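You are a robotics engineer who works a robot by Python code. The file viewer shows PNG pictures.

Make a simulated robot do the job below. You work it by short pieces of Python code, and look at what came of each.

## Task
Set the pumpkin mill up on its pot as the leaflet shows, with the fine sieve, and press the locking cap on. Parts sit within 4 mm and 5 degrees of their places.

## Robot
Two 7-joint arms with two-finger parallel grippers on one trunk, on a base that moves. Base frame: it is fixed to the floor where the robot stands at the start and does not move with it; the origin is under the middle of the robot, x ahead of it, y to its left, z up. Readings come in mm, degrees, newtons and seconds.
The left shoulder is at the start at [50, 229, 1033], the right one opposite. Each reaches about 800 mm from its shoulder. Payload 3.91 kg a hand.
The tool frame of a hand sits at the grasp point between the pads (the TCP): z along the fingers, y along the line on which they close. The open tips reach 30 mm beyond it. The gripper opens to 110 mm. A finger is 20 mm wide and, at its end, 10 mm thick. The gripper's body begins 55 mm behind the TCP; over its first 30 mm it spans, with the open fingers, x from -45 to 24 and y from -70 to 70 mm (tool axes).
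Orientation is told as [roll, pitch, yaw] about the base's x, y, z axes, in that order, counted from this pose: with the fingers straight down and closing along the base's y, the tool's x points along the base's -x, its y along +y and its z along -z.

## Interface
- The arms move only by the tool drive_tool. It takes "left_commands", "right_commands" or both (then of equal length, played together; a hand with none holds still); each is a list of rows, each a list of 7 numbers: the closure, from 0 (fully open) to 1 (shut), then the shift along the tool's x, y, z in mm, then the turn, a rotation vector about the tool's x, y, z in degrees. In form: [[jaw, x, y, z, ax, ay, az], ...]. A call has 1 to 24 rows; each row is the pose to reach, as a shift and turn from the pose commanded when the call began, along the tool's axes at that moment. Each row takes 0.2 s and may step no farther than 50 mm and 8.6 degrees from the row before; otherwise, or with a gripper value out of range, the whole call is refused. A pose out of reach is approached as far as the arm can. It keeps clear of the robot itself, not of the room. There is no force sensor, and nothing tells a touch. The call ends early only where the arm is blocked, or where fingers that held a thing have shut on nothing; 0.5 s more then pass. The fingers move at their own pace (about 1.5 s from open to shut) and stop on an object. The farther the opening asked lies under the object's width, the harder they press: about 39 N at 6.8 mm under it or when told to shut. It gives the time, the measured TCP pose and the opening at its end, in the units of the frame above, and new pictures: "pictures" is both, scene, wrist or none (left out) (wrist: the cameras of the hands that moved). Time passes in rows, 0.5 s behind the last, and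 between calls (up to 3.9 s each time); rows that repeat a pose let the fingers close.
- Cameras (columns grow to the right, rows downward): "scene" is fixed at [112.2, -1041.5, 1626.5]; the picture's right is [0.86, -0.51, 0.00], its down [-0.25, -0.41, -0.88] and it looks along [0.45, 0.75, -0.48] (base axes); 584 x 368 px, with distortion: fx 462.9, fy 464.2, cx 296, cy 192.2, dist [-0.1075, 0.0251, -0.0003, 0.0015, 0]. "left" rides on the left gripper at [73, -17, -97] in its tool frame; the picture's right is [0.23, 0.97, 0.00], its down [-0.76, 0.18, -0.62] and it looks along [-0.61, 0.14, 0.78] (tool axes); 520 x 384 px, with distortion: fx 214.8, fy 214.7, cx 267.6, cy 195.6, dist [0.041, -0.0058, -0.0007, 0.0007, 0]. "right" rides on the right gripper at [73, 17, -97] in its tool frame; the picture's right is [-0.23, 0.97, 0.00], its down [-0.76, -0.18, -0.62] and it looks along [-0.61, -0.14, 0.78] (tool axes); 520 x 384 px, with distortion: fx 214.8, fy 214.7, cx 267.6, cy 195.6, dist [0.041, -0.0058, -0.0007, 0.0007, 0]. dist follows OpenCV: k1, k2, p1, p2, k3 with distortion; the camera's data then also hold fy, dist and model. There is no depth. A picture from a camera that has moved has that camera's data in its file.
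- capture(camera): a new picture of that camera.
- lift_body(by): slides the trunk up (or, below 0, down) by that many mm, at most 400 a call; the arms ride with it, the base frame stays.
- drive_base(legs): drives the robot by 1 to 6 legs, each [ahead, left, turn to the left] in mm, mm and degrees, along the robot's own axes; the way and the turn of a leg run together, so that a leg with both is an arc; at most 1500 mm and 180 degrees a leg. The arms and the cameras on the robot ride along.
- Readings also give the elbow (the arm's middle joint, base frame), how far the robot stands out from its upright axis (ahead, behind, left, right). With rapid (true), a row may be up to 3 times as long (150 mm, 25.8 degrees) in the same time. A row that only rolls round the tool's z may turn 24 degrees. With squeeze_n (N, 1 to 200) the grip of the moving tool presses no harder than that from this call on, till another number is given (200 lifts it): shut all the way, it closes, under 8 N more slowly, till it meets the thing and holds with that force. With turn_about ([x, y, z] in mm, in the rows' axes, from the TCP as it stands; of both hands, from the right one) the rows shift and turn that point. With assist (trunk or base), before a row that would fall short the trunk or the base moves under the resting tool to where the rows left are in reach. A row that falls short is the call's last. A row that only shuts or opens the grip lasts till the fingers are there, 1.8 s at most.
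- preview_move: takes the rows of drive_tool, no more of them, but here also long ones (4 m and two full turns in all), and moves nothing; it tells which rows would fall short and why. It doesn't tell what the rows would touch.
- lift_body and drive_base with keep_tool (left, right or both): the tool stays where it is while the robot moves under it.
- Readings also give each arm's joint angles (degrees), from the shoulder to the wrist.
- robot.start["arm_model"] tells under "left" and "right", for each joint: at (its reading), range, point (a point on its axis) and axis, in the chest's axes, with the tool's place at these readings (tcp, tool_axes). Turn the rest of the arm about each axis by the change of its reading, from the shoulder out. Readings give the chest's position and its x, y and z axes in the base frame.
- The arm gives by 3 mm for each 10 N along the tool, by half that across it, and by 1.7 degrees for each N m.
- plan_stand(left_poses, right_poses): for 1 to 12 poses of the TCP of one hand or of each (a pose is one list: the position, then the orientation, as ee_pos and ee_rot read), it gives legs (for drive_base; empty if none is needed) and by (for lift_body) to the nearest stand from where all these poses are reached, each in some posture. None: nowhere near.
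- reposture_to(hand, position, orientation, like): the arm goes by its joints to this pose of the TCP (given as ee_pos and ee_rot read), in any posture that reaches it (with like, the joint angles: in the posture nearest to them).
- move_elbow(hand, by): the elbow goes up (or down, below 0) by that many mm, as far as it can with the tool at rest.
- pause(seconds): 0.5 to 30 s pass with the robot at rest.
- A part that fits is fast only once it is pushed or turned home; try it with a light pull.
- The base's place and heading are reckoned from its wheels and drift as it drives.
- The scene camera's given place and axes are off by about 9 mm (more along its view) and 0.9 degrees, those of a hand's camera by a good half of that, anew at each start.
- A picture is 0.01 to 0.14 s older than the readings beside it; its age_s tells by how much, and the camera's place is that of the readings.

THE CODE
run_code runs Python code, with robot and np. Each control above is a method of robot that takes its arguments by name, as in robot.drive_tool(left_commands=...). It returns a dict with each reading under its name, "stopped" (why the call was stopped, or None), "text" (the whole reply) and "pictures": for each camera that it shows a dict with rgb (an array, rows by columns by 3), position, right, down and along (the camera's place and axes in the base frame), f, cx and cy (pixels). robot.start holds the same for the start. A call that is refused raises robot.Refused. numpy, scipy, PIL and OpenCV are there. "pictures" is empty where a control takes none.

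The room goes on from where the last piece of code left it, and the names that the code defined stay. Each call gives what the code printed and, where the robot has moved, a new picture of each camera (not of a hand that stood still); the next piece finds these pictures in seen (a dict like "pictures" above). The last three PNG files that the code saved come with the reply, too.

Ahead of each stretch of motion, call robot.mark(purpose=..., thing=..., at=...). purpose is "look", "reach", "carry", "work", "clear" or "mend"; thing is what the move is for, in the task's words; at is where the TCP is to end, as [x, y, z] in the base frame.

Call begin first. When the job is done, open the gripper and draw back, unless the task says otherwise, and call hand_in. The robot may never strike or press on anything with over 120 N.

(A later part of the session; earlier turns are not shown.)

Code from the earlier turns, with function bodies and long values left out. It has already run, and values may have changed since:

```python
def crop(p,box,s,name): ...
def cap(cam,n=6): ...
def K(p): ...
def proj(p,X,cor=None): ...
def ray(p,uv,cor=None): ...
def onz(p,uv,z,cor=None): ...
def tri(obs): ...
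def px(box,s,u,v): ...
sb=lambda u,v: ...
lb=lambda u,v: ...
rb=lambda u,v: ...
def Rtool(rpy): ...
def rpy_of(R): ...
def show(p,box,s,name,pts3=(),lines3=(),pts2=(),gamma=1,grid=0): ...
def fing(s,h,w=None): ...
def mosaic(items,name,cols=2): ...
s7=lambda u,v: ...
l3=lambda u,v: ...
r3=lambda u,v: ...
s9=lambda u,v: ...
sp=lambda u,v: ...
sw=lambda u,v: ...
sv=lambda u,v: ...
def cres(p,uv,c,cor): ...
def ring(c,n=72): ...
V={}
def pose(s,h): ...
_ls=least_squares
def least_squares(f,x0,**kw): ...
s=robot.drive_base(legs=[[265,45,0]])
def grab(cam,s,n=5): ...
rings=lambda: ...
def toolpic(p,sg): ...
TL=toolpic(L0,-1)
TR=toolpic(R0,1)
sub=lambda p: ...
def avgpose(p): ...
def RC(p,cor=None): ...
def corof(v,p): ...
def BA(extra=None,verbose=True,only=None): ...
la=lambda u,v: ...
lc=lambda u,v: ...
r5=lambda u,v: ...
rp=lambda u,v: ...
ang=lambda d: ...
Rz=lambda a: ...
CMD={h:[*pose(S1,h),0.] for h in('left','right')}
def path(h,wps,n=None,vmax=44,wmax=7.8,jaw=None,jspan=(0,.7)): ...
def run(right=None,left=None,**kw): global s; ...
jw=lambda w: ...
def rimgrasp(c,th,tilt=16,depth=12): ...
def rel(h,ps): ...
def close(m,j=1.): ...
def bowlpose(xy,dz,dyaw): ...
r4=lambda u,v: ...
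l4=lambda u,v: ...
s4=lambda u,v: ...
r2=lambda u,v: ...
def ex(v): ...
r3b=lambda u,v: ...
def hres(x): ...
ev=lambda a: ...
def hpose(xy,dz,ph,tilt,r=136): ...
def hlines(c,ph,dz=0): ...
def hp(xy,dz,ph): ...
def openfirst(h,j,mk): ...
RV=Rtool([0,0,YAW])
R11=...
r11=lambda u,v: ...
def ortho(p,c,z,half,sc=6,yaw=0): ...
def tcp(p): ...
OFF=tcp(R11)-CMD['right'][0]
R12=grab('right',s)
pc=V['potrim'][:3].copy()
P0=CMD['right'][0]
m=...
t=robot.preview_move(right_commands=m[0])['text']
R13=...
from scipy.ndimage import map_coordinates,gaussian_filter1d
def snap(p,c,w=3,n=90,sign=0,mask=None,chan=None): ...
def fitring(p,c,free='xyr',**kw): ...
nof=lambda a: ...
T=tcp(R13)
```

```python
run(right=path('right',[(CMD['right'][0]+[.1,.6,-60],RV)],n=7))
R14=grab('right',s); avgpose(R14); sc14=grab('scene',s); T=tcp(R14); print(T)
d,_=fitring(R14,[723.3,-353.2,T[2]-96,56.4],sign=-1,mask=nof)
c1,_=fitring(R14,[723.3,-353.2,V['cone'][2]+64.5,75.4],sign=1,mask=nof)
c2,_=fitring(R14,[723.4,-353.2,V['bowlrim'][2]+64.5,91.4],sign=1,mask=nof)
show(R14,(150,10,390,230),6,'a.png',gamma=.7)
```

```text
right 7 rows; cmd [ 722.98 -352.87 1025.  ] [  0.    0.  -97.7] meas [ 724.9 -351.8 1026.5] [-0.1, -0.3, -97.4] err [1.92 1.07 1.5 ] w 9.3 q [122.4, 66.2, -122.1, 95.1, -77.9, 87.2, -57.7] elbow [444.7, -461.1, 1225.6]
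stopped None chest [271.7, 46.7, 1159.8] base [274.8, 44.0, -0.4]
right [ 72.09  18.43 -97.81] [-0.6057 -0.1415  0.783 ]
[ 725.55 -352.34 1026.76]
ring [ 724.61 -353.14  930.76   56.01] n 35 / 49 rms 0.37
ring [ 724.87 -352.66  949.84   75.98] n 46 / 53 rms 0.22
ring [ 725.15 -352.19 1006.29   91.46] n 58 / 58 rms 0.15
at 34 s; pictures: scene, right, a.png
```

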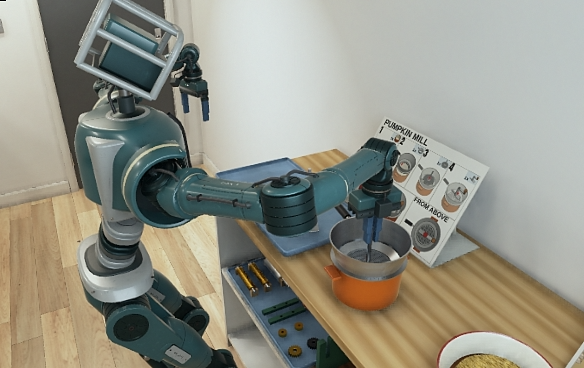

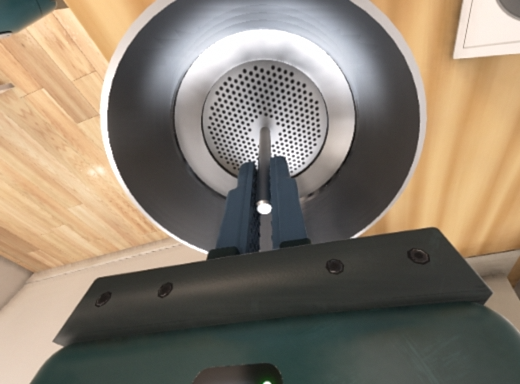

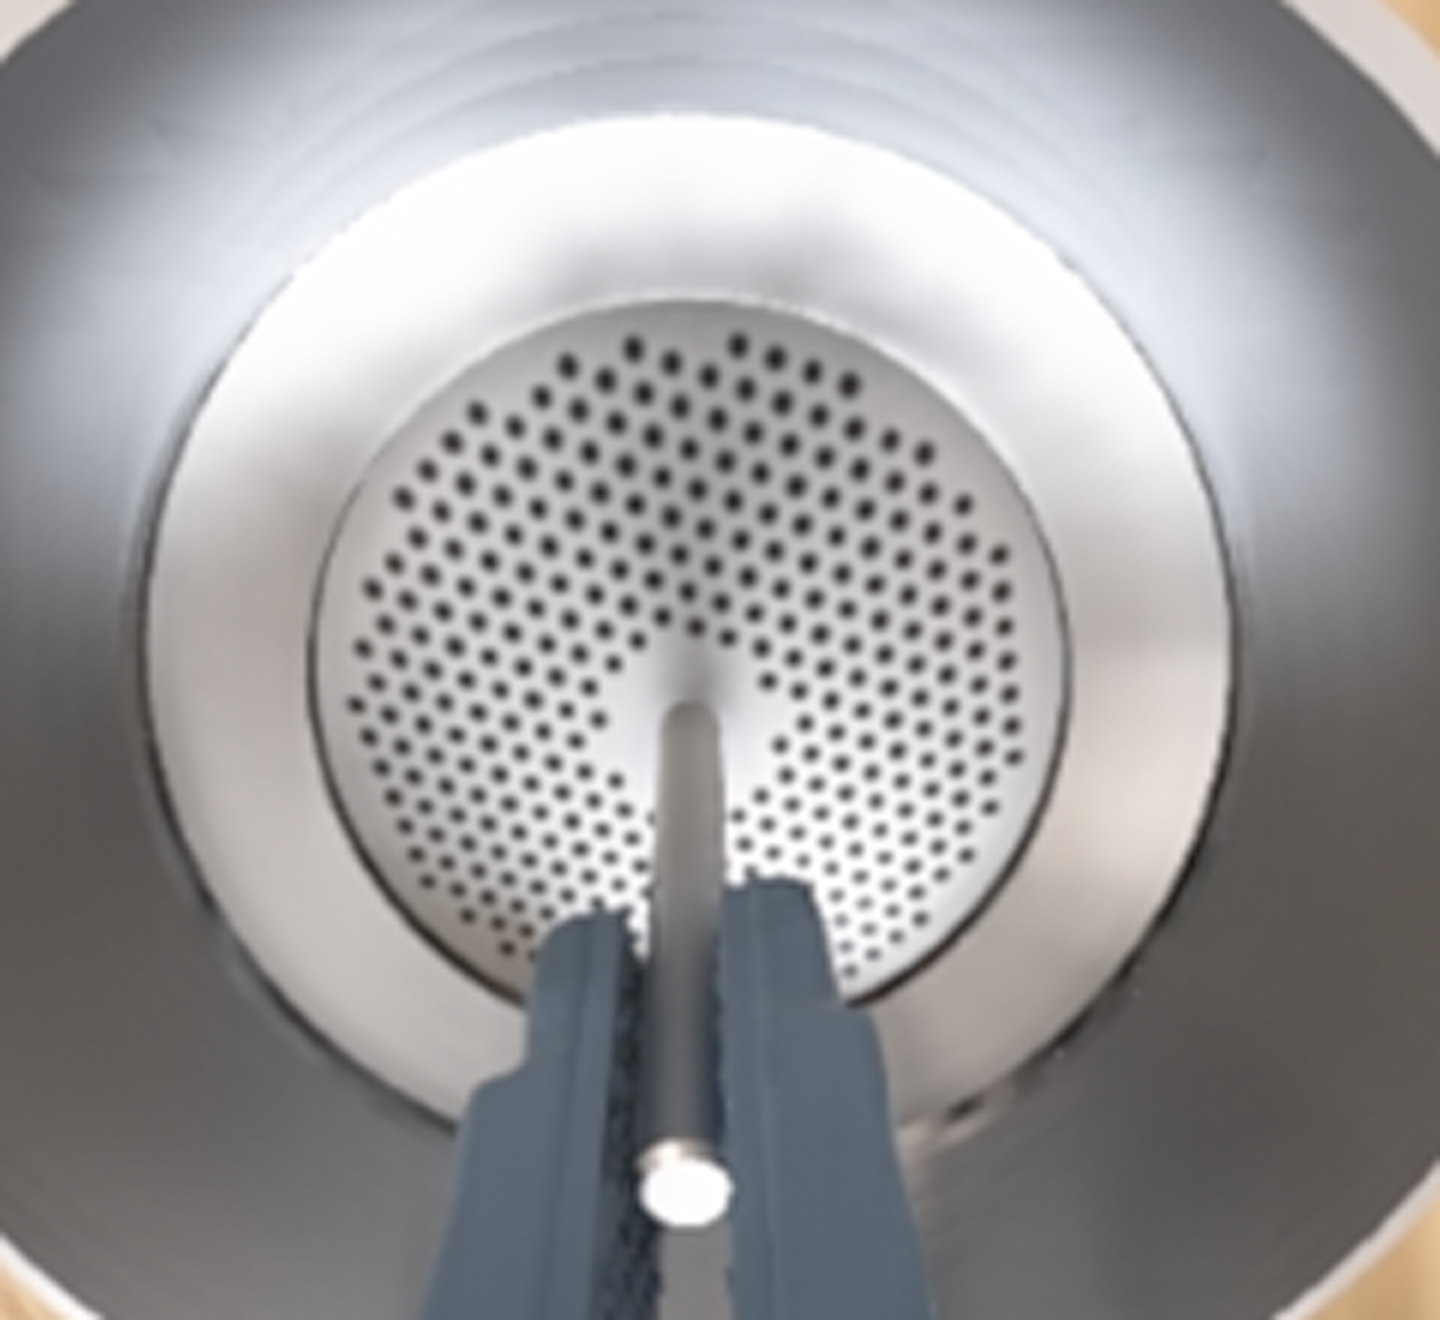

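```python
P0=CMD['right'][0].copy(); tt=V['tubetop'].copy(); CY=159.7; RK=Rtool([0,0,CY])
CMD['right'][2]=jw(44)
m=path('right',[(P0+[0,2,55],RV),(np.array([720,-280,1095]),Rtool([0,0,-125])),(np.array([713,-120,1075]),Rtool([0,0,-178])),(np.r_[tt[:2]-[1,4],1035],Rtool([0,0,CY+3])),(np.r_[tt[:2]-[1,1.5],995],RK)])
t=robot.preview_move(right_commands=m[0])['text']; print(len(m[0]),t)
if 'every' in t:
    robot.mark(purpose="clear",thing="fine sieve",at=P0.round().tolist())
    run(right=([[jw(44),0,0,0,0,0,0]],CMD['right']))
    R15=grab('right',s); avgpose(R15); sc15=grab('scene',s); print(tcp(R15))
    show(R15,(150,10,390,230),5,'c.png',gamma=.8)
    robot.mark(purpose="reach",thing="crank",at=(tt-[0,0,4]).round().tolist())
    run(right=m)
    R16=grab('right',s); avgpose(R16); sc16=grab('scene',s); print(tcp(R16))
    show(R16,(100,20,450,270),4,'a.png',lines3=[ring(np.r_[tt,10]),ring(np.r_[tt[:2],857,10])]+fing(s,'right'),pts3=[V['knobtop']])
    show(sc16,(290,170,440,320),6,'b.png',pts3=[[723.7,-353,1035]])
```

```text
21 every row is in reach
right 1 rows; cmd [ 722.98 -352.87 1025.  ] [  0.    0.  -97.7] meas [ 724.1 -351.9 1025.2] [0.1, 0.2, -97.6] err [1.12 0.97 0.2 ] w 44.4 q [122.4, 66.6, -122.0, 95.4, -77.8, 87.0, -57.8] elbow [442.5, -458.7, 1225.5]
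stopped None chest [271.6, 46.9, 1159.8] base [274.8, 44.0, -0.4]
right [ 72.08  16.83 -98.62] [-0.6073 -0.1392  0.7822]
[ 723.95 -352.35 1025.86]
right 21 rows; cmd [709.54 -64.85 995.  ] [  0.    0.  159.7] meas [710.6 -63.8 995.2] [0.0, 0.0, 159.6] err [1.06 1.05 0.2 ] w 44.4 q [122.2, 25.3, -126.4, 103.8, -64.3, 65.0, 83.4] elbow [569.0, -299.7, 1306.7]
stopped None chest [273.0, 46.7, 1161.9] base [274.8, 44.0, -0.4]
right [ 72.8   18.16 -99.  ] [-0.6086 -0.1388  0.7812]
[710.3  -64.31 996.05]
at 40 s; pictures: scene, right, c.png, a.png, b.png
```

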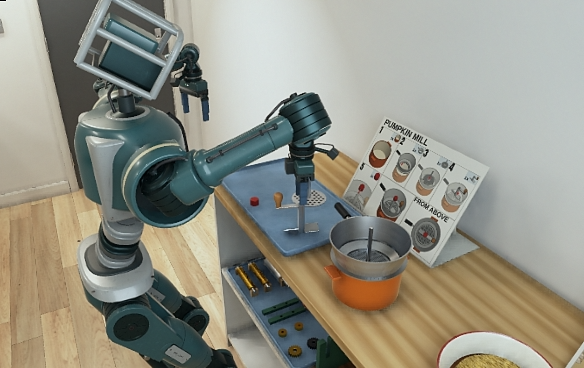

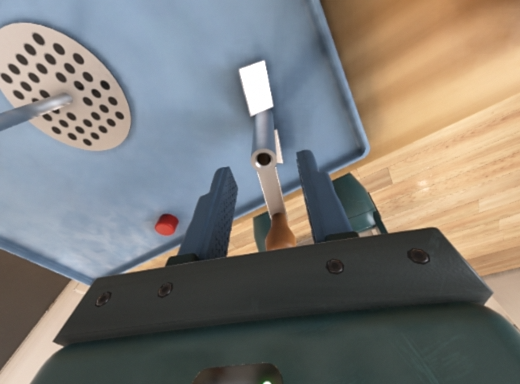

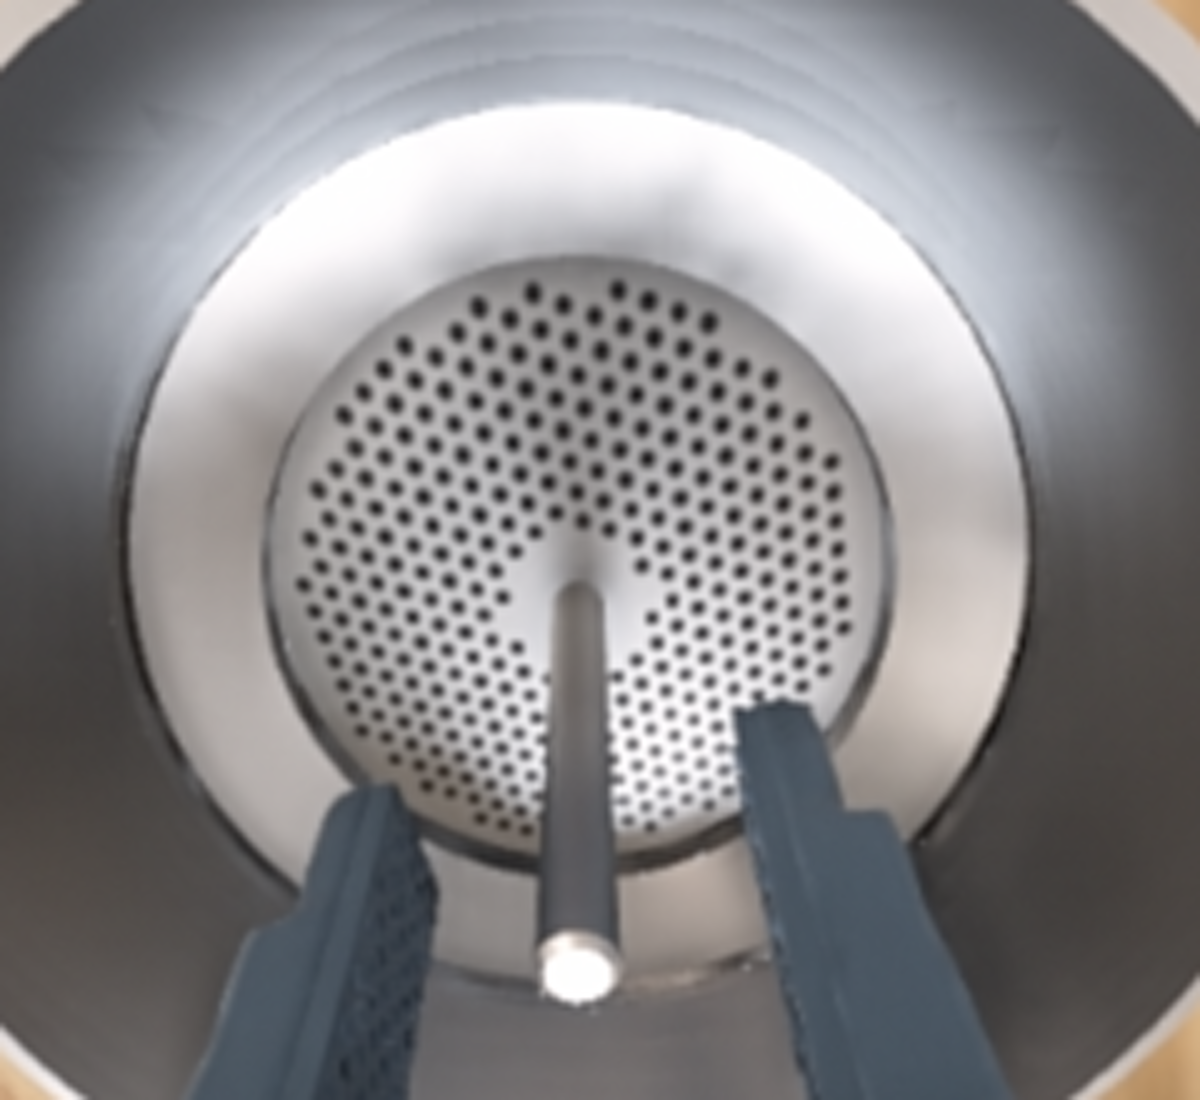

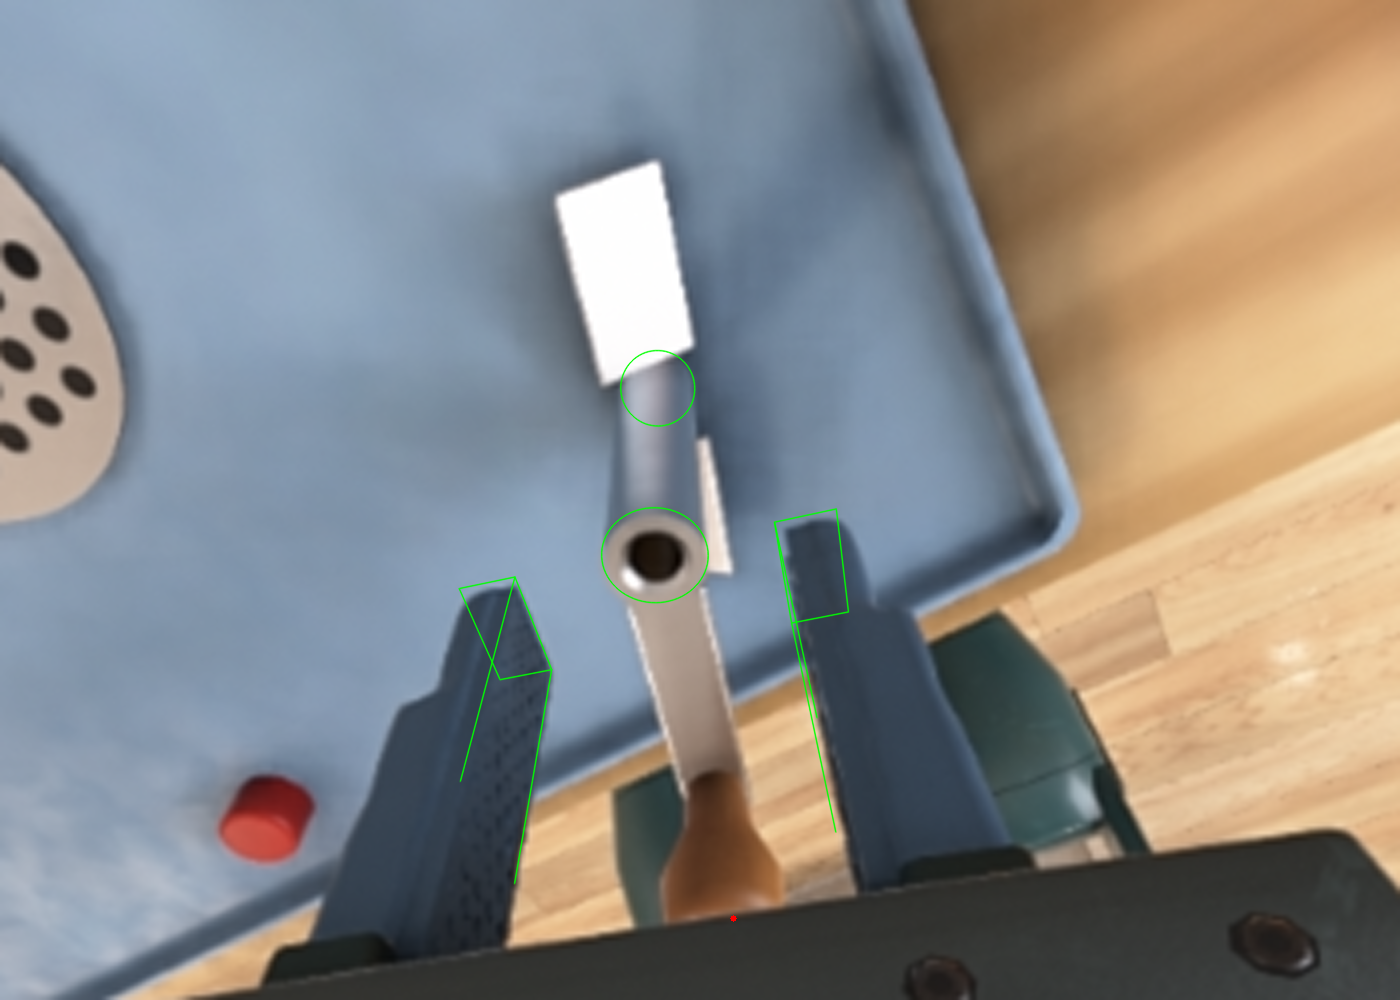

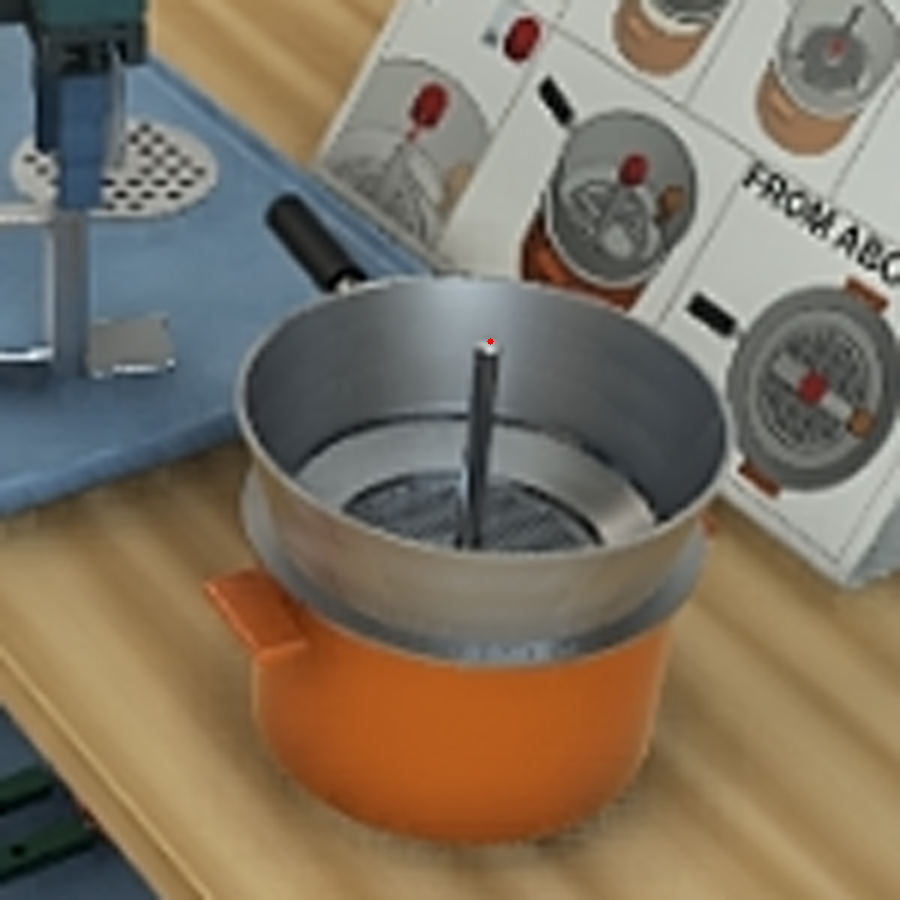

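```python
def tp(p):
    q=dict(TR); q['rgb']=p['rgb']; q['rgbf']=p['rgbf']; return q
r16=lambda u,v:px((100,20),4,u,v)
q=tp(R16); z=tcp(R16)[2]-tt[2]
hT=onz(q,r16(655,557),z); print('hub in tool',hT)
e=onz(q,np.array([r16(629,610),r16(683,790),r16(703,592),r16(745,775)]),z); print(e,ang(e[0]-e[1]),ang(e[2]-e[3]))
tgt=CMD['right'][0]+RK@[hT[0],hT[1],0]; tgt[2]=945; print(tgt)
if np.hypot(*hT[:2])<3:
    run(right=close(path('right',[(tgt,RK)],vmax=20,jaw=jw(36))))
    R17=grab('right',s); avgpose(R17); sc17=grab('scene',s); print(tcp(R17))
    q=tp(R17); z=tcp(R17)[2]-tt[2]
    show(q,(200,50,340,260),6,'a.png',lines3=[ring([0,0,z,10]),ring([0,0,z+92,10])])
```

```text
hub in tool [-0.01 -1.31 46.76]
[[-10.2   -9.08  46.76]
 [-60.64  -9.52  46.76]
 [ -9.54   5.91  46.76]
 [-59.27   5.33  46.76]] 0.5047383026380257 0.6687792782906752
[709.99 -63.61 945.  ]
right 5 rows; cmd [709.99 -63.61 945.  ] [  0.    0.  159.7] meas [710.4 -63.7 944.4] [0.0, -0.1, 159.9] err [ 0.41 -0.09 -0.6 ] w 19.9 q [115.4, 24.9, -127.1, 103.9, -71.2, 61.1, 86.4] elbow [586.0, -298.8, 1273.5]
stopped None chest [273.1, 46.7, 1162.1] base [274.8, 44.0, -0.4]
right [ 72.74  16.23 -99.63] [-0.6073 -0.1417  0.7817]
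[710.41 -63.29 945.56]
at 42 s; pictures: scene, right, a.png
```

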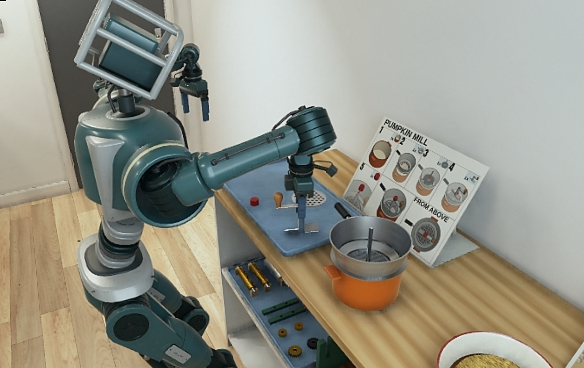

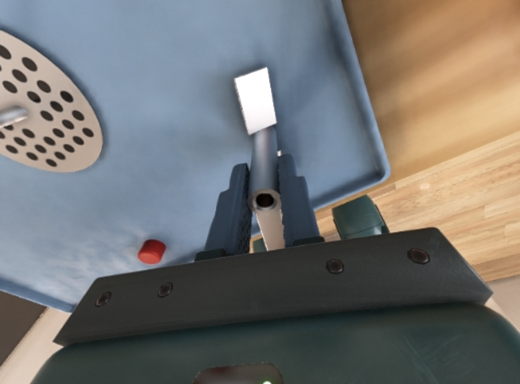

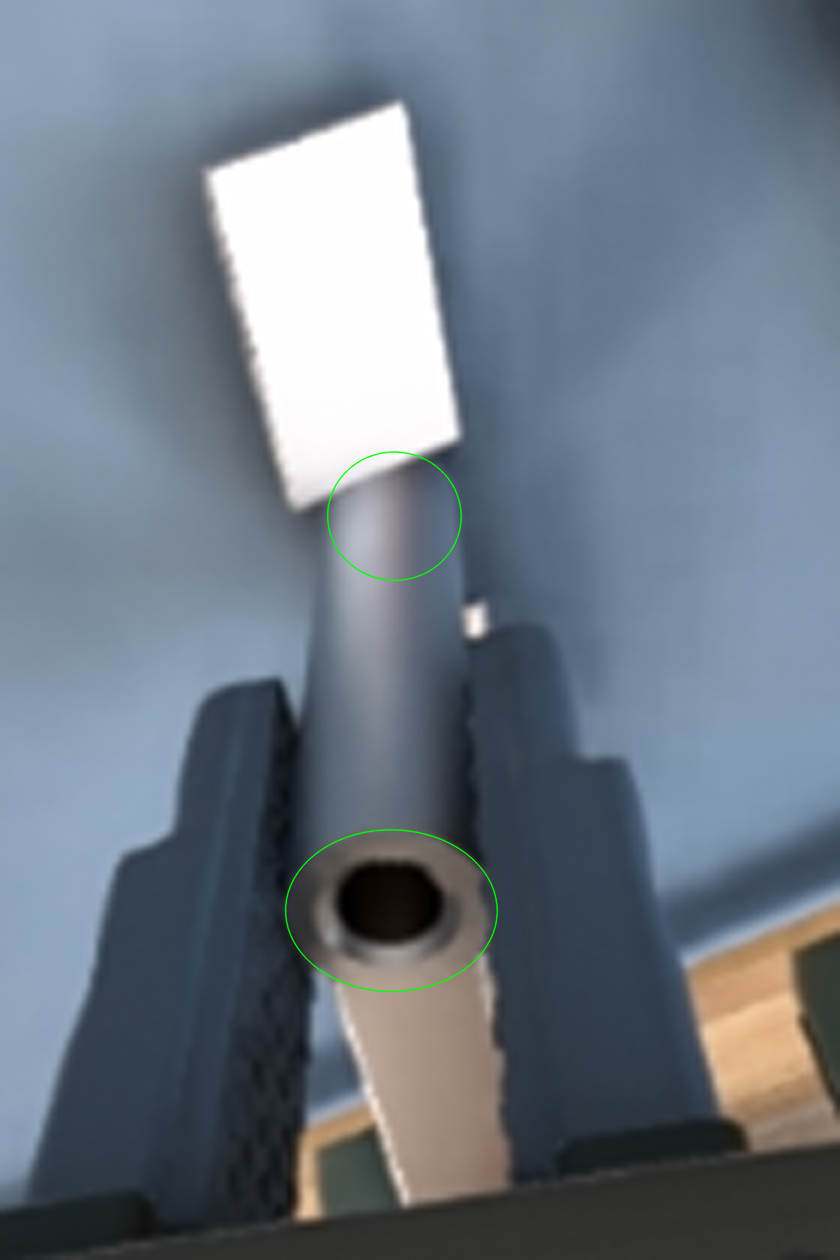

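```python
RV=Rtool([0,0,-97.4])
robot.mark(purpose="carry",thing="crank",at=[723,-353,1017])
P0=CMD['right'][0]
m=path('right',[(P0+[0,0,65],RK),(np.array([712,-90,1120]),Rtool([0,0,CY+22])),(np.array([717,-215,1152]),Rtool([0,0,CY+60])),(np.array([722,-335,1148]),Rtool([0,0,-103])),(np.array([722.2,-353.2,1130]),RV)],vmax=40)
t=robot.preview_move(right_commands=m[0])['text']; print(len(m[0]),t)
if 'every' in t:
    run(right=m)
    R18=grab('right',s,8); avgpose(R18); sc18=grab('scene',s,10); print(tcp(R18))
    q=tp(R18)
    show(q,(130,0,400,230),5,'a.png',lines3=[ring([0,0,-3.7,10]),ring([0,0,88.3,10])])
    mosaic([show(sc16,(345,175,400,265),12,None),show(sc18,(345,175,400,265),12,None)],'b.png')
```

```text
21 every row is in reach
right 21 rows; cmd [ 722.2 -353.2 1130. ] [  0.    0.  -97.4] meas [ 723.1 -353.6 1129.9] [-0.3, -0.1, -97.3] err [ 0.9 -0.4 -0.1] w 19.8 q [126.7, 63.4, -111.0, 88.5, -74.4, 102.9, -59.1] elbow [451.5, -453.4, 1248.9]
stopped None chest [273.1, 46.4, 1161.9] base [274.8, 44.0, -0.4]
right [ 72.6   16.68 -98.42] [-0.6053 -0.1417  0.7833]
[ 722.92 -353.78 1130.46]
at 46 s; pictures: scene, right, a.png, b.png
```

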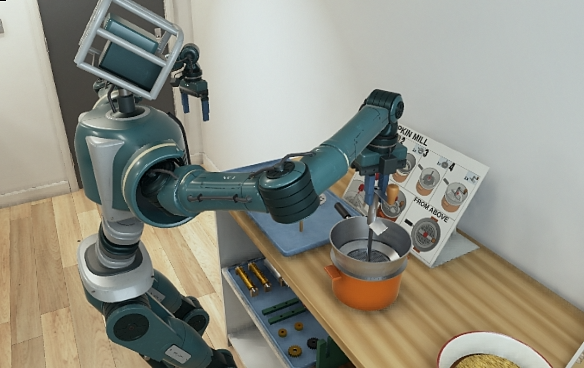

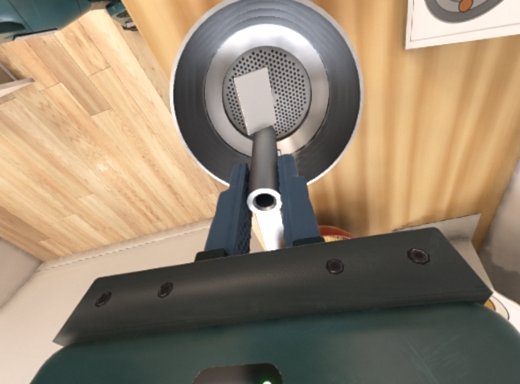

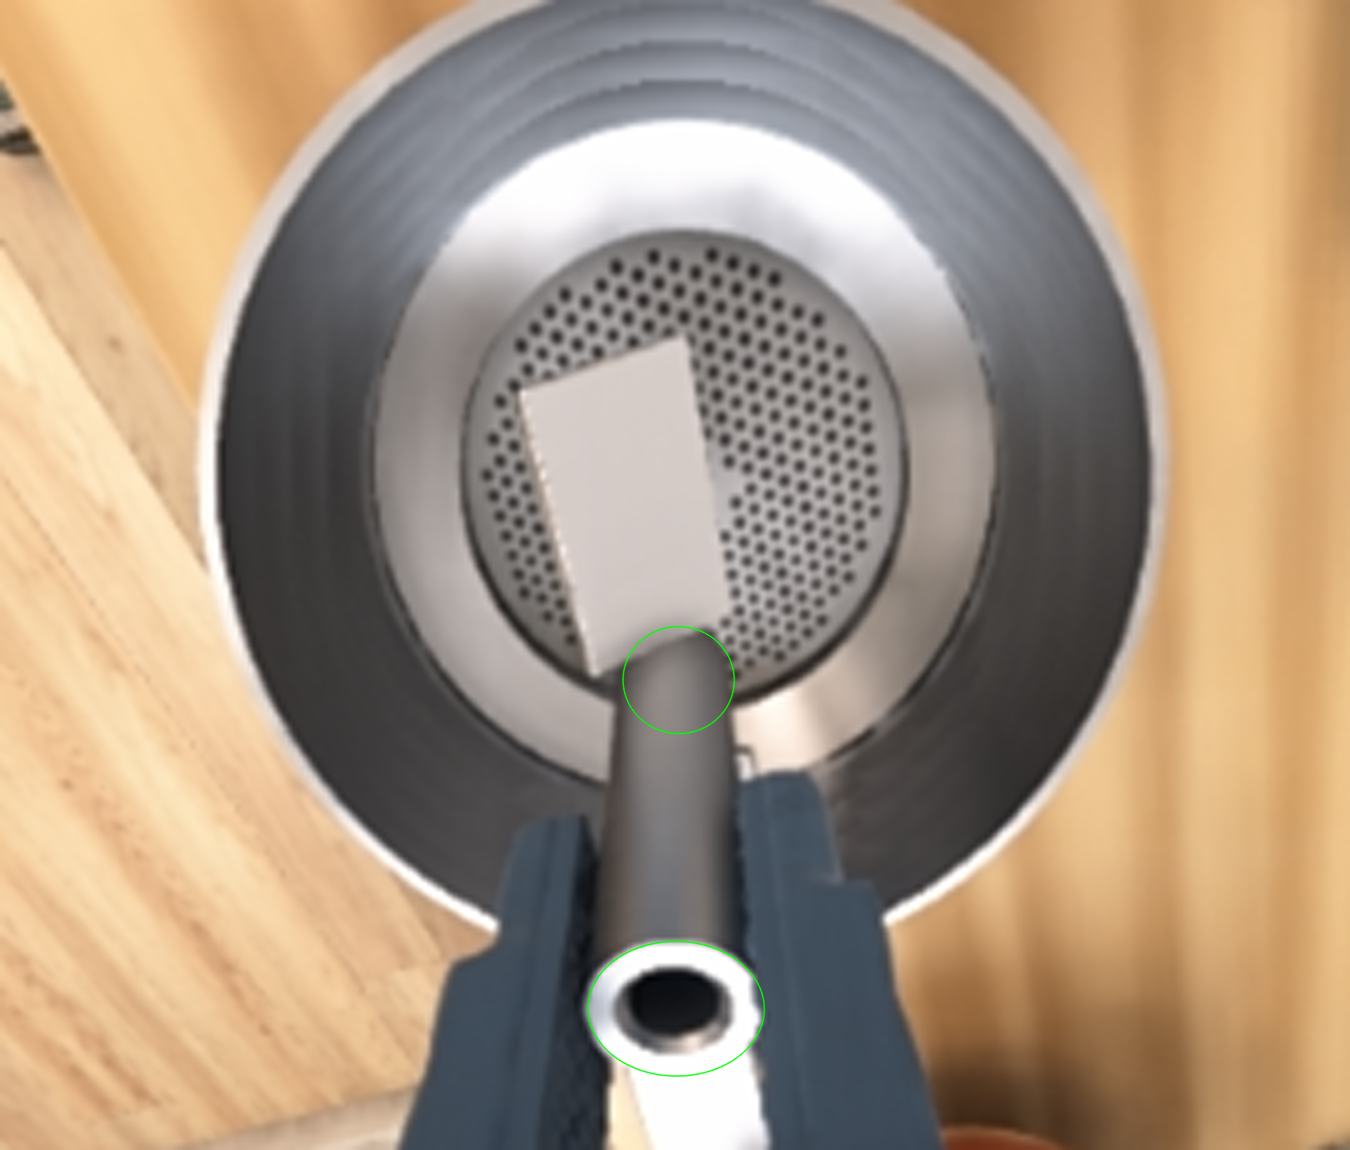

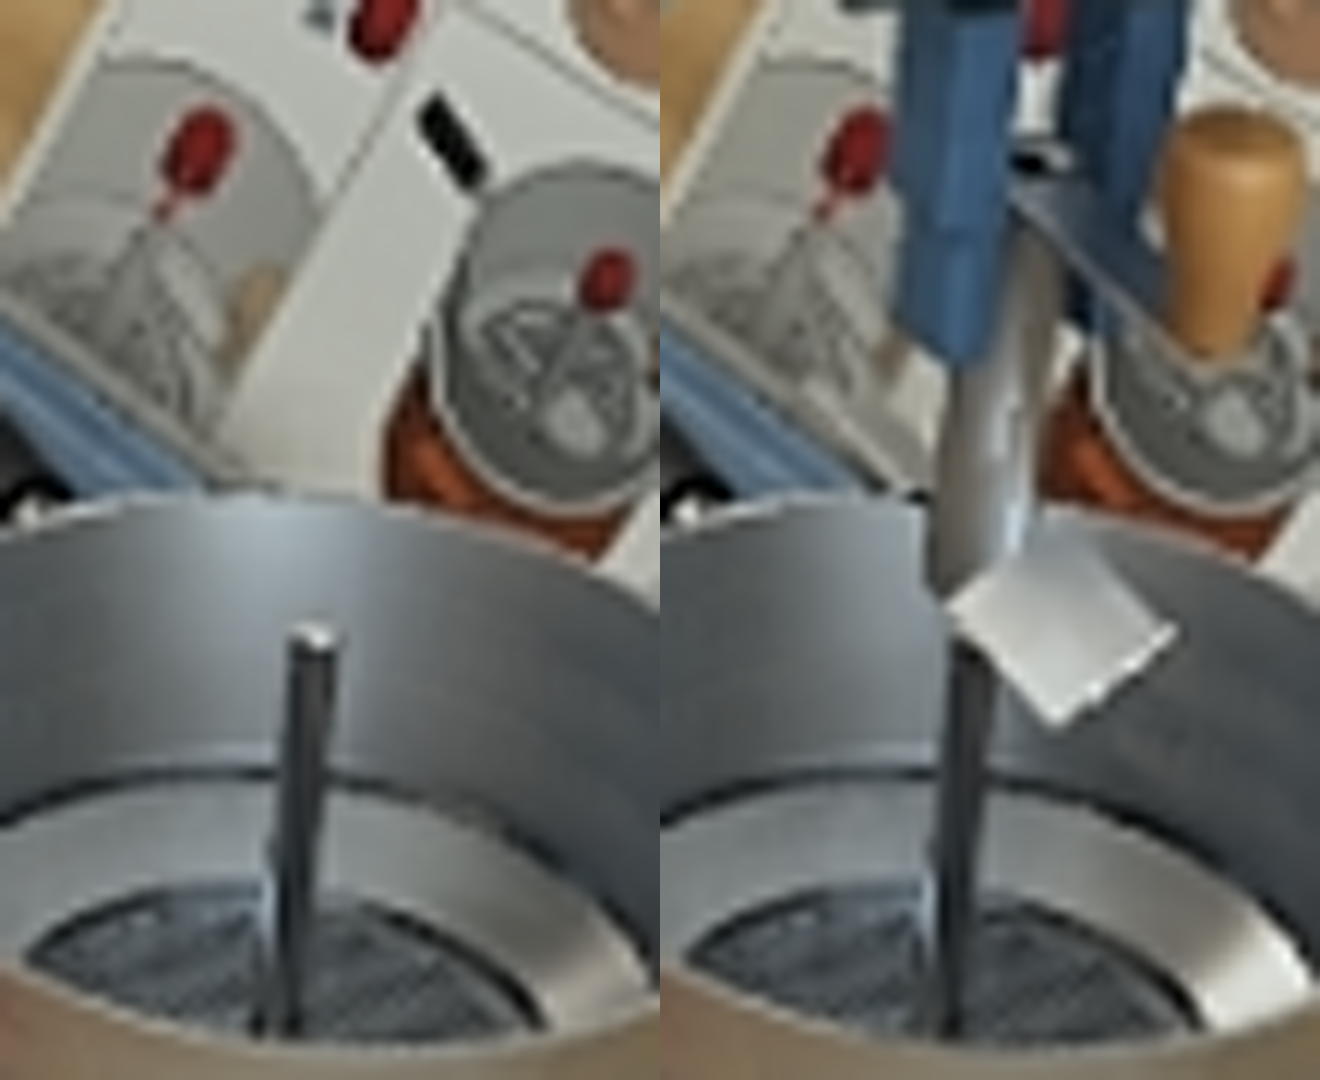

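```python
from scipy.ndimage import gaussian_filter,minimum_filter
def holes(q,c,z,excl=None):
    g=q['rgbf'].mean(2); d=gaussian_filter(g,.8)-gaussian_filter(g,2.5)
    ys,xs=np.where((d==minimum_filter(d,3))&(d<-8)); ok=(xs>1)&(xs<518)&(ys>1)&(ys<382); xs=xs[ok];ys=ys[ok]
    sx=.5*(d[ys,xs-1]-d[ys,xs+1])/(d[ys,xs-1]-2*d[ys,xs]+d[ys,xs+1]); sy=.5*(d[ys-1,xs]-d[ys+1,xs])/(d[ys-1,xs]-2*d[ys,xs]+d[ys+1,xs])
    uv=np.c_[xs+sx,ys+sy]; X=onz(q,uv,z); rr=np.hypot(*(X[:,:2]-c).T); return uv[(rr>13)&(rr<53)],X[(rr>13)&(rr<53)]
q12=tp(R12); d12,_=fitring(q12,[0,0,96,56.4],sign=-1,mask=nof)
uv,X=holes(q12,d12[:2],96); k=np.array([nof(a) for a in uv]); LAT=X[k,:2]-d12[:2]; print(len(LAT))
from scipy.spatial import cKDTree
def discpose(p,x0):
    q=tp(p); uv,_=holes(q,x0[:2],x0[2]); x=np.array(x0,float); tr=cKDTree(uv)
    f=lambda x:proj(q,np.c_[LAT,np.zeros(len(LAT))]@Rz(x[3]).T+x[:3])
    for th in(2,1.5,.8,.5):
        dd,ii=tr.query(f(x)); k=dd<th
        o=_ls(lambda x:(f(x)[k]-uv[ii[k]]).ravel(),x); x=o.x
    print('disc',x,k.sum(),'rms %.2f'%o.fun.std()); return x
nof2=lambda a:not(180<a[0]<350 and a[1]>145)
a14=discpose(R14,[-.5,-.5,96,0]); a15=discpose(R15,[-.5,-.5,98,0]); a18=discpose(R18,[0,0,202,0])
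b15,_=fitring(tp(R15),[0,0,19.5,91.4],free='xyz',sign=1,mask=nof2)
b18,_=fitring(tp(R18),[0,0,124,91.4],free='xyz',sign=1,mask=nof)
print('post top R12',onz(q12,px((150,40),5,572,843),96-105.4),'R15',onz(tp(R15),px((150,10),5,579,976),a15[2]-105.4))
print('hub top',onz(tp(R18),px((130,0),5,675,1008),-3.7))
fitring(tp(R18),[0,0,-3.7,10],free='xyr',sign=-1,w=2,mask=lambda a:a[1]<208)
q=tp(R18)
for v in(140,145,150):
    g=q['rgbf'].mean(2)[v,245:285]; dg=np.diff(g); i=np.argmin(dg[:15]); j=np.argmax(dg[25:36])+25
    f=lambda i:i+.5+.5*(dg[i-1]-dg[i+1])/(dg[i-1]-2*dg[i]+dg[i+1])
    zz=np.linspace(30,100,200); U=proj(q,np.c_[0*zz,0*zz,zz]); k=np.argmin(abs(U[:,1]-v))
    print(v,245+(f(i)+f(j))/2,f(j)-f(i),U[k],zz[k])
```

```text
ring [ 1.02 -0.4  96.   56.3 ] n 59 / 59 rms 0.13
252
disc [ 1.   -0.42 95.98 -0.  ] 250 rms 0.02
disc [ 0.08 -0.1  99.27  0.04] 248 rms 0.06
disc [  1.57   1.27 203.59   0.26] 166 rms 0.09
ring [-0.52  0.29 20.21 91.4 ] n 52 / 53 rms 0.18
ring [  0.72   1.32 123.59  91.4 ] n 60 / 60 rms 0.10
post top R12 [ 0.42 -0.29 -9.4 ] R15 [-0.14  0.35 -6.13]
hub top [ 0.55  0.05 -3.7 ]
ring [ 0.15 -0.27 -3.7   9.98] n 53 / 59 rms 0.16
140 265.8894415795803 28.196660816669464 [265.21 139.98] 79.59798994974875
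145 264.24362043477595 24.39128889515996 [265.17 144.99] 69.74874371859298
150 265.9349575880915 28.791426818817854 [265.14 150.03] 60.60301507537689
at 46 s; pictures: none, as the robot has not moved
```

```python
run(right=path('right',[(np.array([723.6,-353.1,1125]),RV),(np.array([723.6,-353.1,1111]),RV)],n=5))
R19=grab('right',s); avgpose(R19); sc19=grab('scene',s); print(tcp(R19))
a19=discpose(R19,[.8,0,184.6,0.2]); b19,_=fitring(tp(R19),[0,0,105,91.4],free='xyz',sign=1,mask=nof)
fitring(tp(R19),[0,0,-3.7,10],free='xyr',sign=-1,w=2,mask=lambda a:a[1]<208)
mosaic([show(tp(R19),(200,30,335,230),5,None,lines3=[ring([0,0,-3.7,10])]),show(sc19,(345,175,400,265),12,None)],'b.png')
```

```text
right 5 rows; cmd [ 723.6 -353.1 1111. ] [  0.    0.  -97.4] meas [ 724.5 -353.9 1110.9] [-0.3, -0.4, -97.4] err [ 0.9 -0.8 -0.1] w 19.8 q [124.8, 64.1, -111.4, 89.7, -75.5, 100.8, -58.7] elbow [449.8, -452.7, 1245.2]
stopped None chest [273.0, 46.3, 1161.9] base [274.8, 44.0, -0.4]
right [ 73.94  18.13 -98.01] [-0.6062 -0.142   0.7825]
[ 725.12 -353.5  1111.25]
disc [  2.12  -0.4  185.09  -0.12] 175 rms 0.09
ring [  1.12  -0.65 105.32  91.4 ] n 60 / 60 rms 0.13
ring [ 0.14 -0.27 -3.7   9.98] n 53 / 59 rms 0.18
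at 47 s; pictures: scene, right, b.png
```

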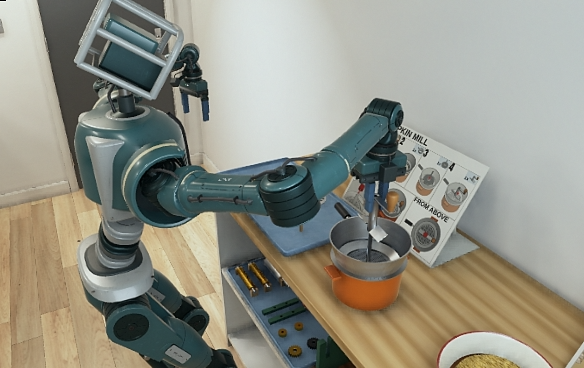

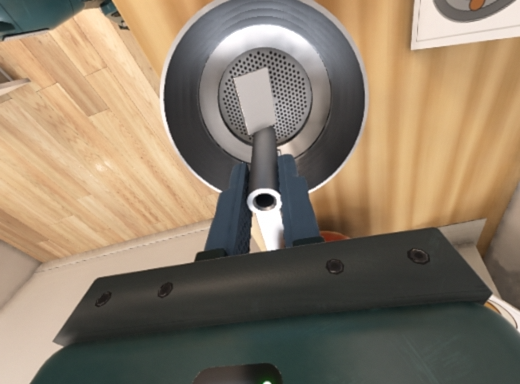

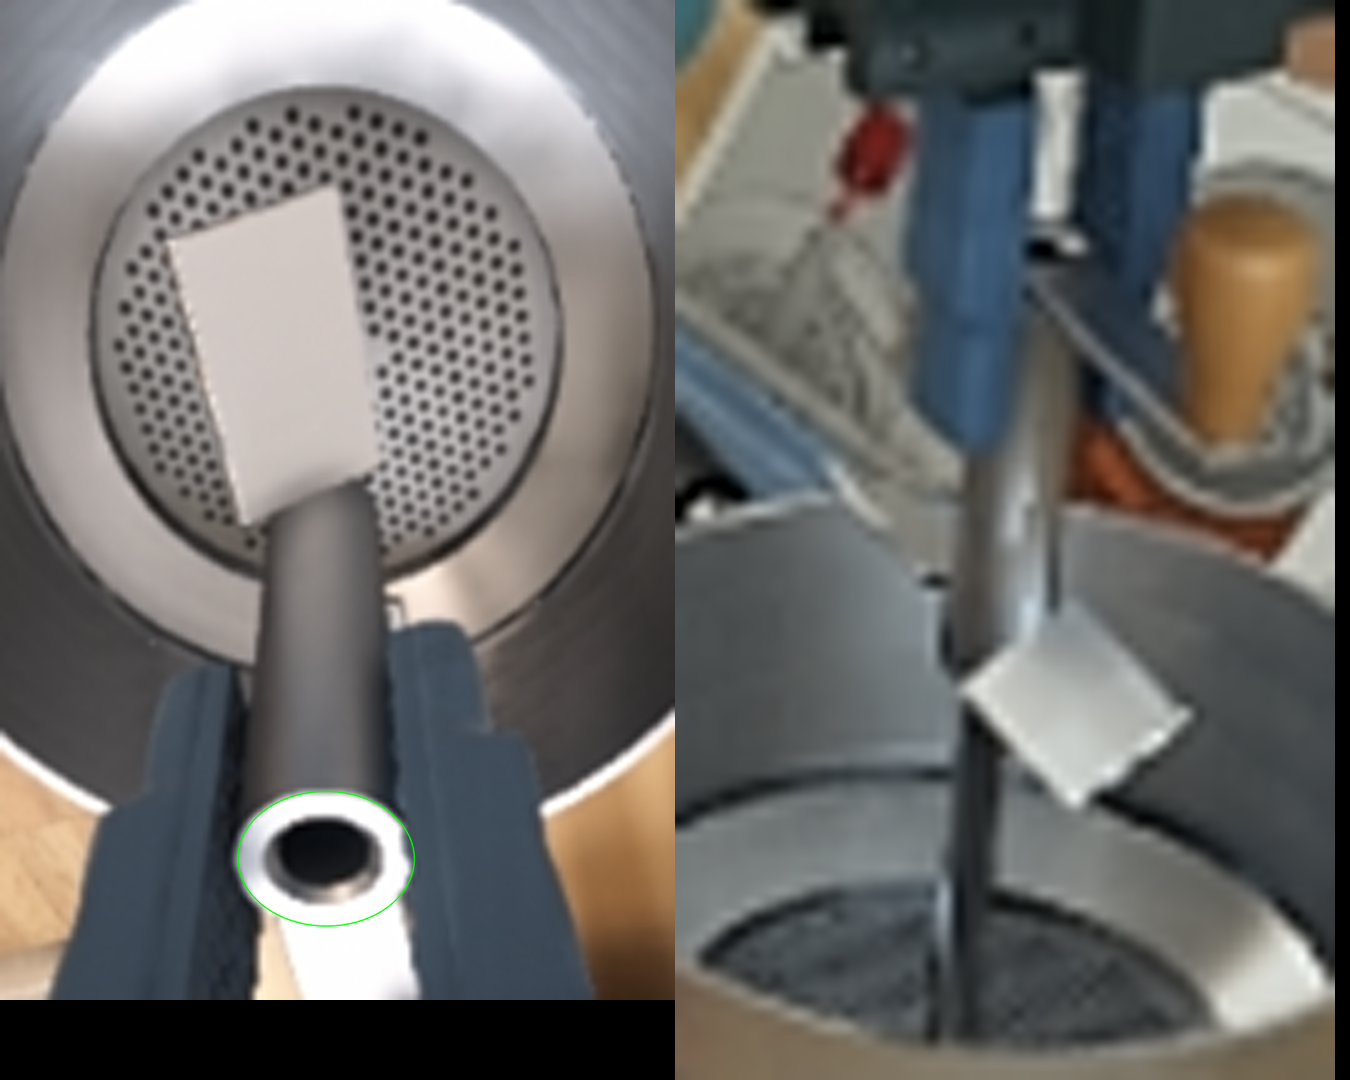

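```python
run(right=path('right',[(np.array([723.3,-353.2,1015]),RV)],n=9))
R20=grab('right',s); avgpose(R20); sc20=grab('scene',s); print(tcp(R20))
b20,_=fitring(tp(R20),[0,0,10,91.4],free='xyz',sign=1,mask=nof2,w=5)
a20=discpose(R20,[b20[0]+.6,b20[1]-.2,b20[2]+79.3,0.])
fitring(tp(R20),[0,0,-3.7,10],free='xyr',sign=-1,w=2,mask=lambda a:a[1]<200)
mosaic([show(tp(R20),(190,40,340,240),5,None,lines3=[ring([0,0,-3.7,10])]),show(sc20,(345,195,405,275),12,None)],'b.png')
```

```text
right 9 rows; cmd [ 723.3 -353.2 1015. ] [  0.    0.  -97.4] meas [ 725.2 -353.1 1014.4] [0.0, -0.3, -97.5] err [ 1.9  0.1 -0.6] w 19.8 q [116.9, 67.3, -116.7, 95.4, -80.3, 87.6, -57.3] elbow [445.6, -462.9, 1214.9]
stopped None chest [272.9, 46.3, 1161.9] base [274.8, 44.0, -0.4]
right [ 72.71  15.37 -99.68] [-0.6067 -0.1415  0.7822]
[ 724.38 -353.13 1015.59]
ring [ 0.22 -0.4  10.33 91.4 ] n 49 / 50 rms 0.14
disc [ 1.08 -0.4  89.32  0.03] 190 rms 0.08
ring [-0.1  -0.26 -3.7  10.22] n 35 / 40 rms 0.14
at 50 s; pictures: scene, right, b.png
```

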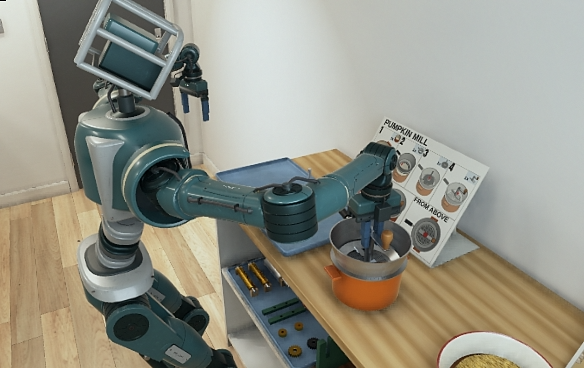

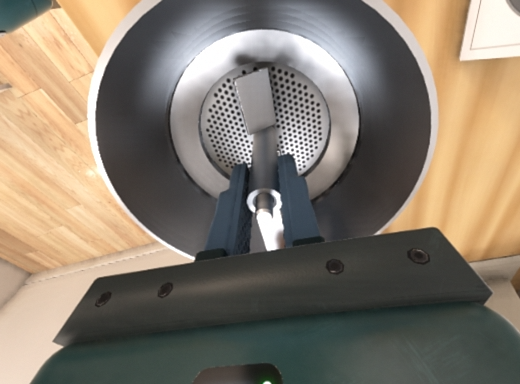

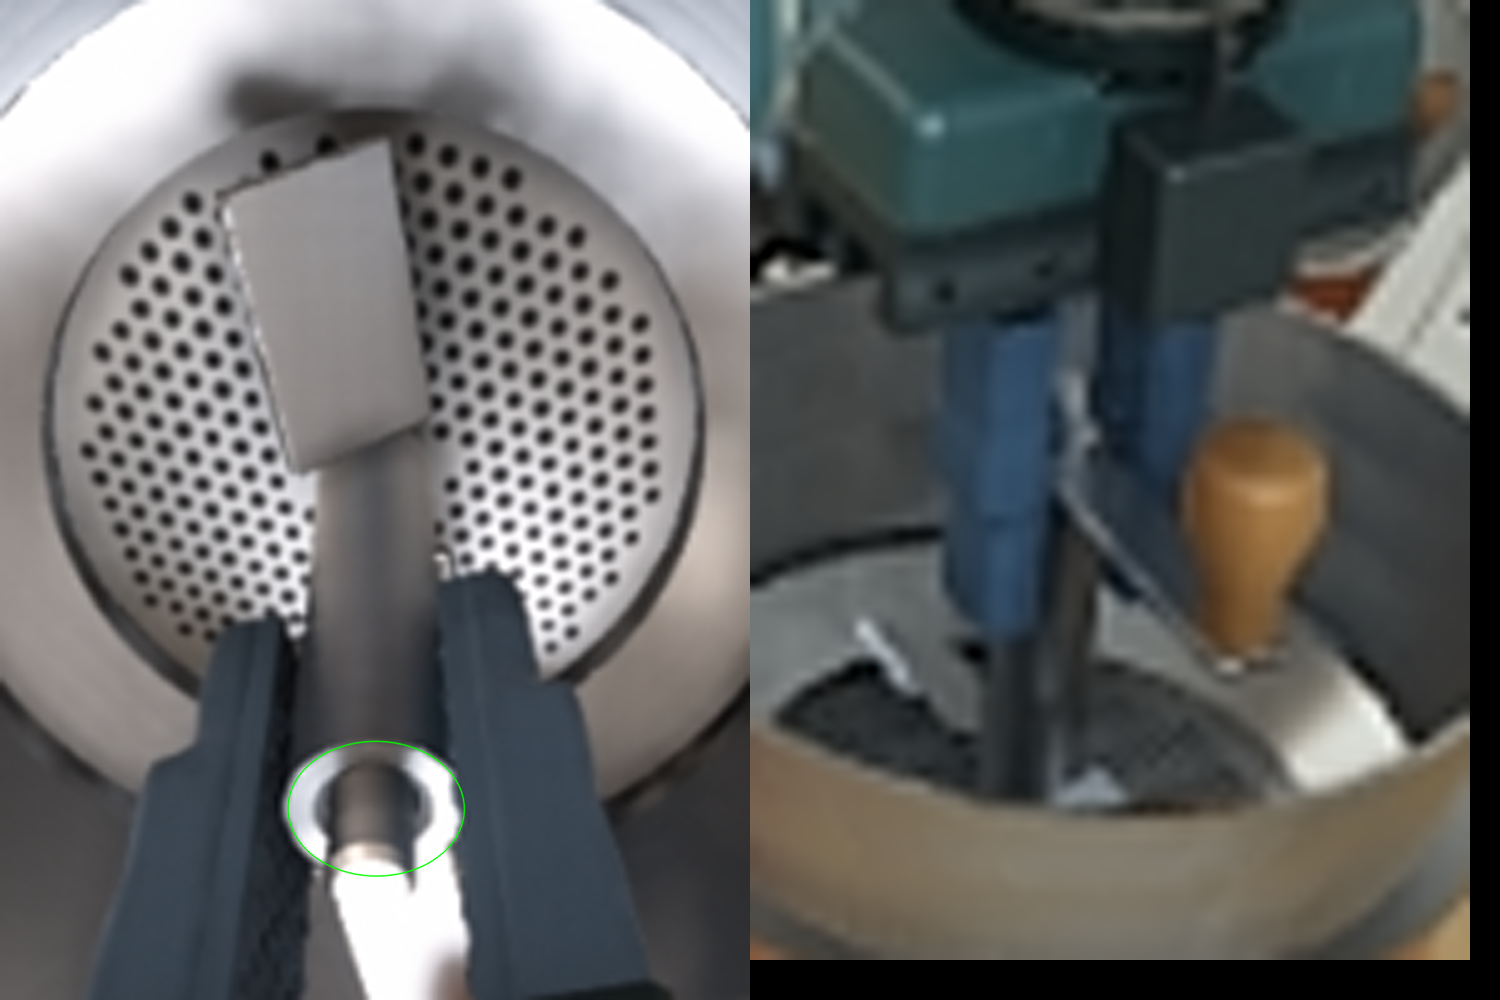

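```python
P0=CMD['right'][0].copy(); ct=V['captop'].copy()
CMD['right'][2]=jw(50)
m=path('right',[(P0+[0,2,60],RV),(np.array([712,-270,1092]),RV),(np.array([685,-60,1065]),RV),(np.r_[ct[:2]-[0,18],975],RV),(np.r_[ct[:2]-[1,1.8],922],RV)])
t=robot.preview_move(right_commands=m[0])['text']; print(len(m[0]),t)
if 'every' in t:
    robot.mark(purpose="clear",thing="crank",at=P0.round().tolist())
    run(right=([[jw(50),0,0,0,0,0,0]],CMD['right']))
    R21=grab('right',s,8); avgpose(R21); sc21=grab('scene',s); print(tcp(R21))
    show(tp(R21),(170,40,360,260),5,'c.png',gamma=1.2,lines3=[ring([0,0,-3.7,10])])
    robot.mark(purpose="reach",thing="locking cap",at=[663,143,890])
    run(right=m)
    R22=grab('right',s); avgpose(R22); sc22=grab('scene',s,10); print(tcp(R22))
    show(R22,(190,90,340,220),7,'a.png',lines3=[ring(np.r_[ct,14]),ring(np.r_[ct[:2],857,14])])
    show(sc22,(320,190,430,320),8,'b.png')
```

```text
18 every row is in reach
right 1 rows; cmd [ 723.3 -353.2 1015. ] [  0.    0.  -97.4] meas [ 725.3 -352.9 1014.5] [0.0, -0.3, -97.5] err [ 2.   0.3 -0.5] w 49.7 q [116.8, 67.4, -116.7, 95.4, -80.3, 87.6, -57.4] elbow [445.6, -462.9, 1214.9]
stopped None chest [273.0, 46.6, 1161.9] base [274.8, 44.0, -0.4]
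right [ 72.71  15.37 -99.68] [-0.6066 -0.1411  0.7824]
[ 724.48 -352.93 1015.69]
right 18 rows; cmd [662.41 141.59 922.  ] [  0.    0.  -97.4] meas [662.5 141.3 923.5] [-0.1, 0.0, -97.4] err [ 0.09 -0.29  1.5 ] w 49.7 q [102.5, -5.2, -112.1, 86.3, -75.0, 68.2, 3.3] elbow [625.2, -137.8, 1220.6]
stopped None chest [273.0, 46.5, 1161.6] base [274.8, 44.0, -0.4]
right [ 73.83  15.45 -98.73] [-0.6066 -0.141   0.7824]
[661.79 141.81 924.21]
at 54 s; pictures: scene, right, c.png, a.png, b.png
```

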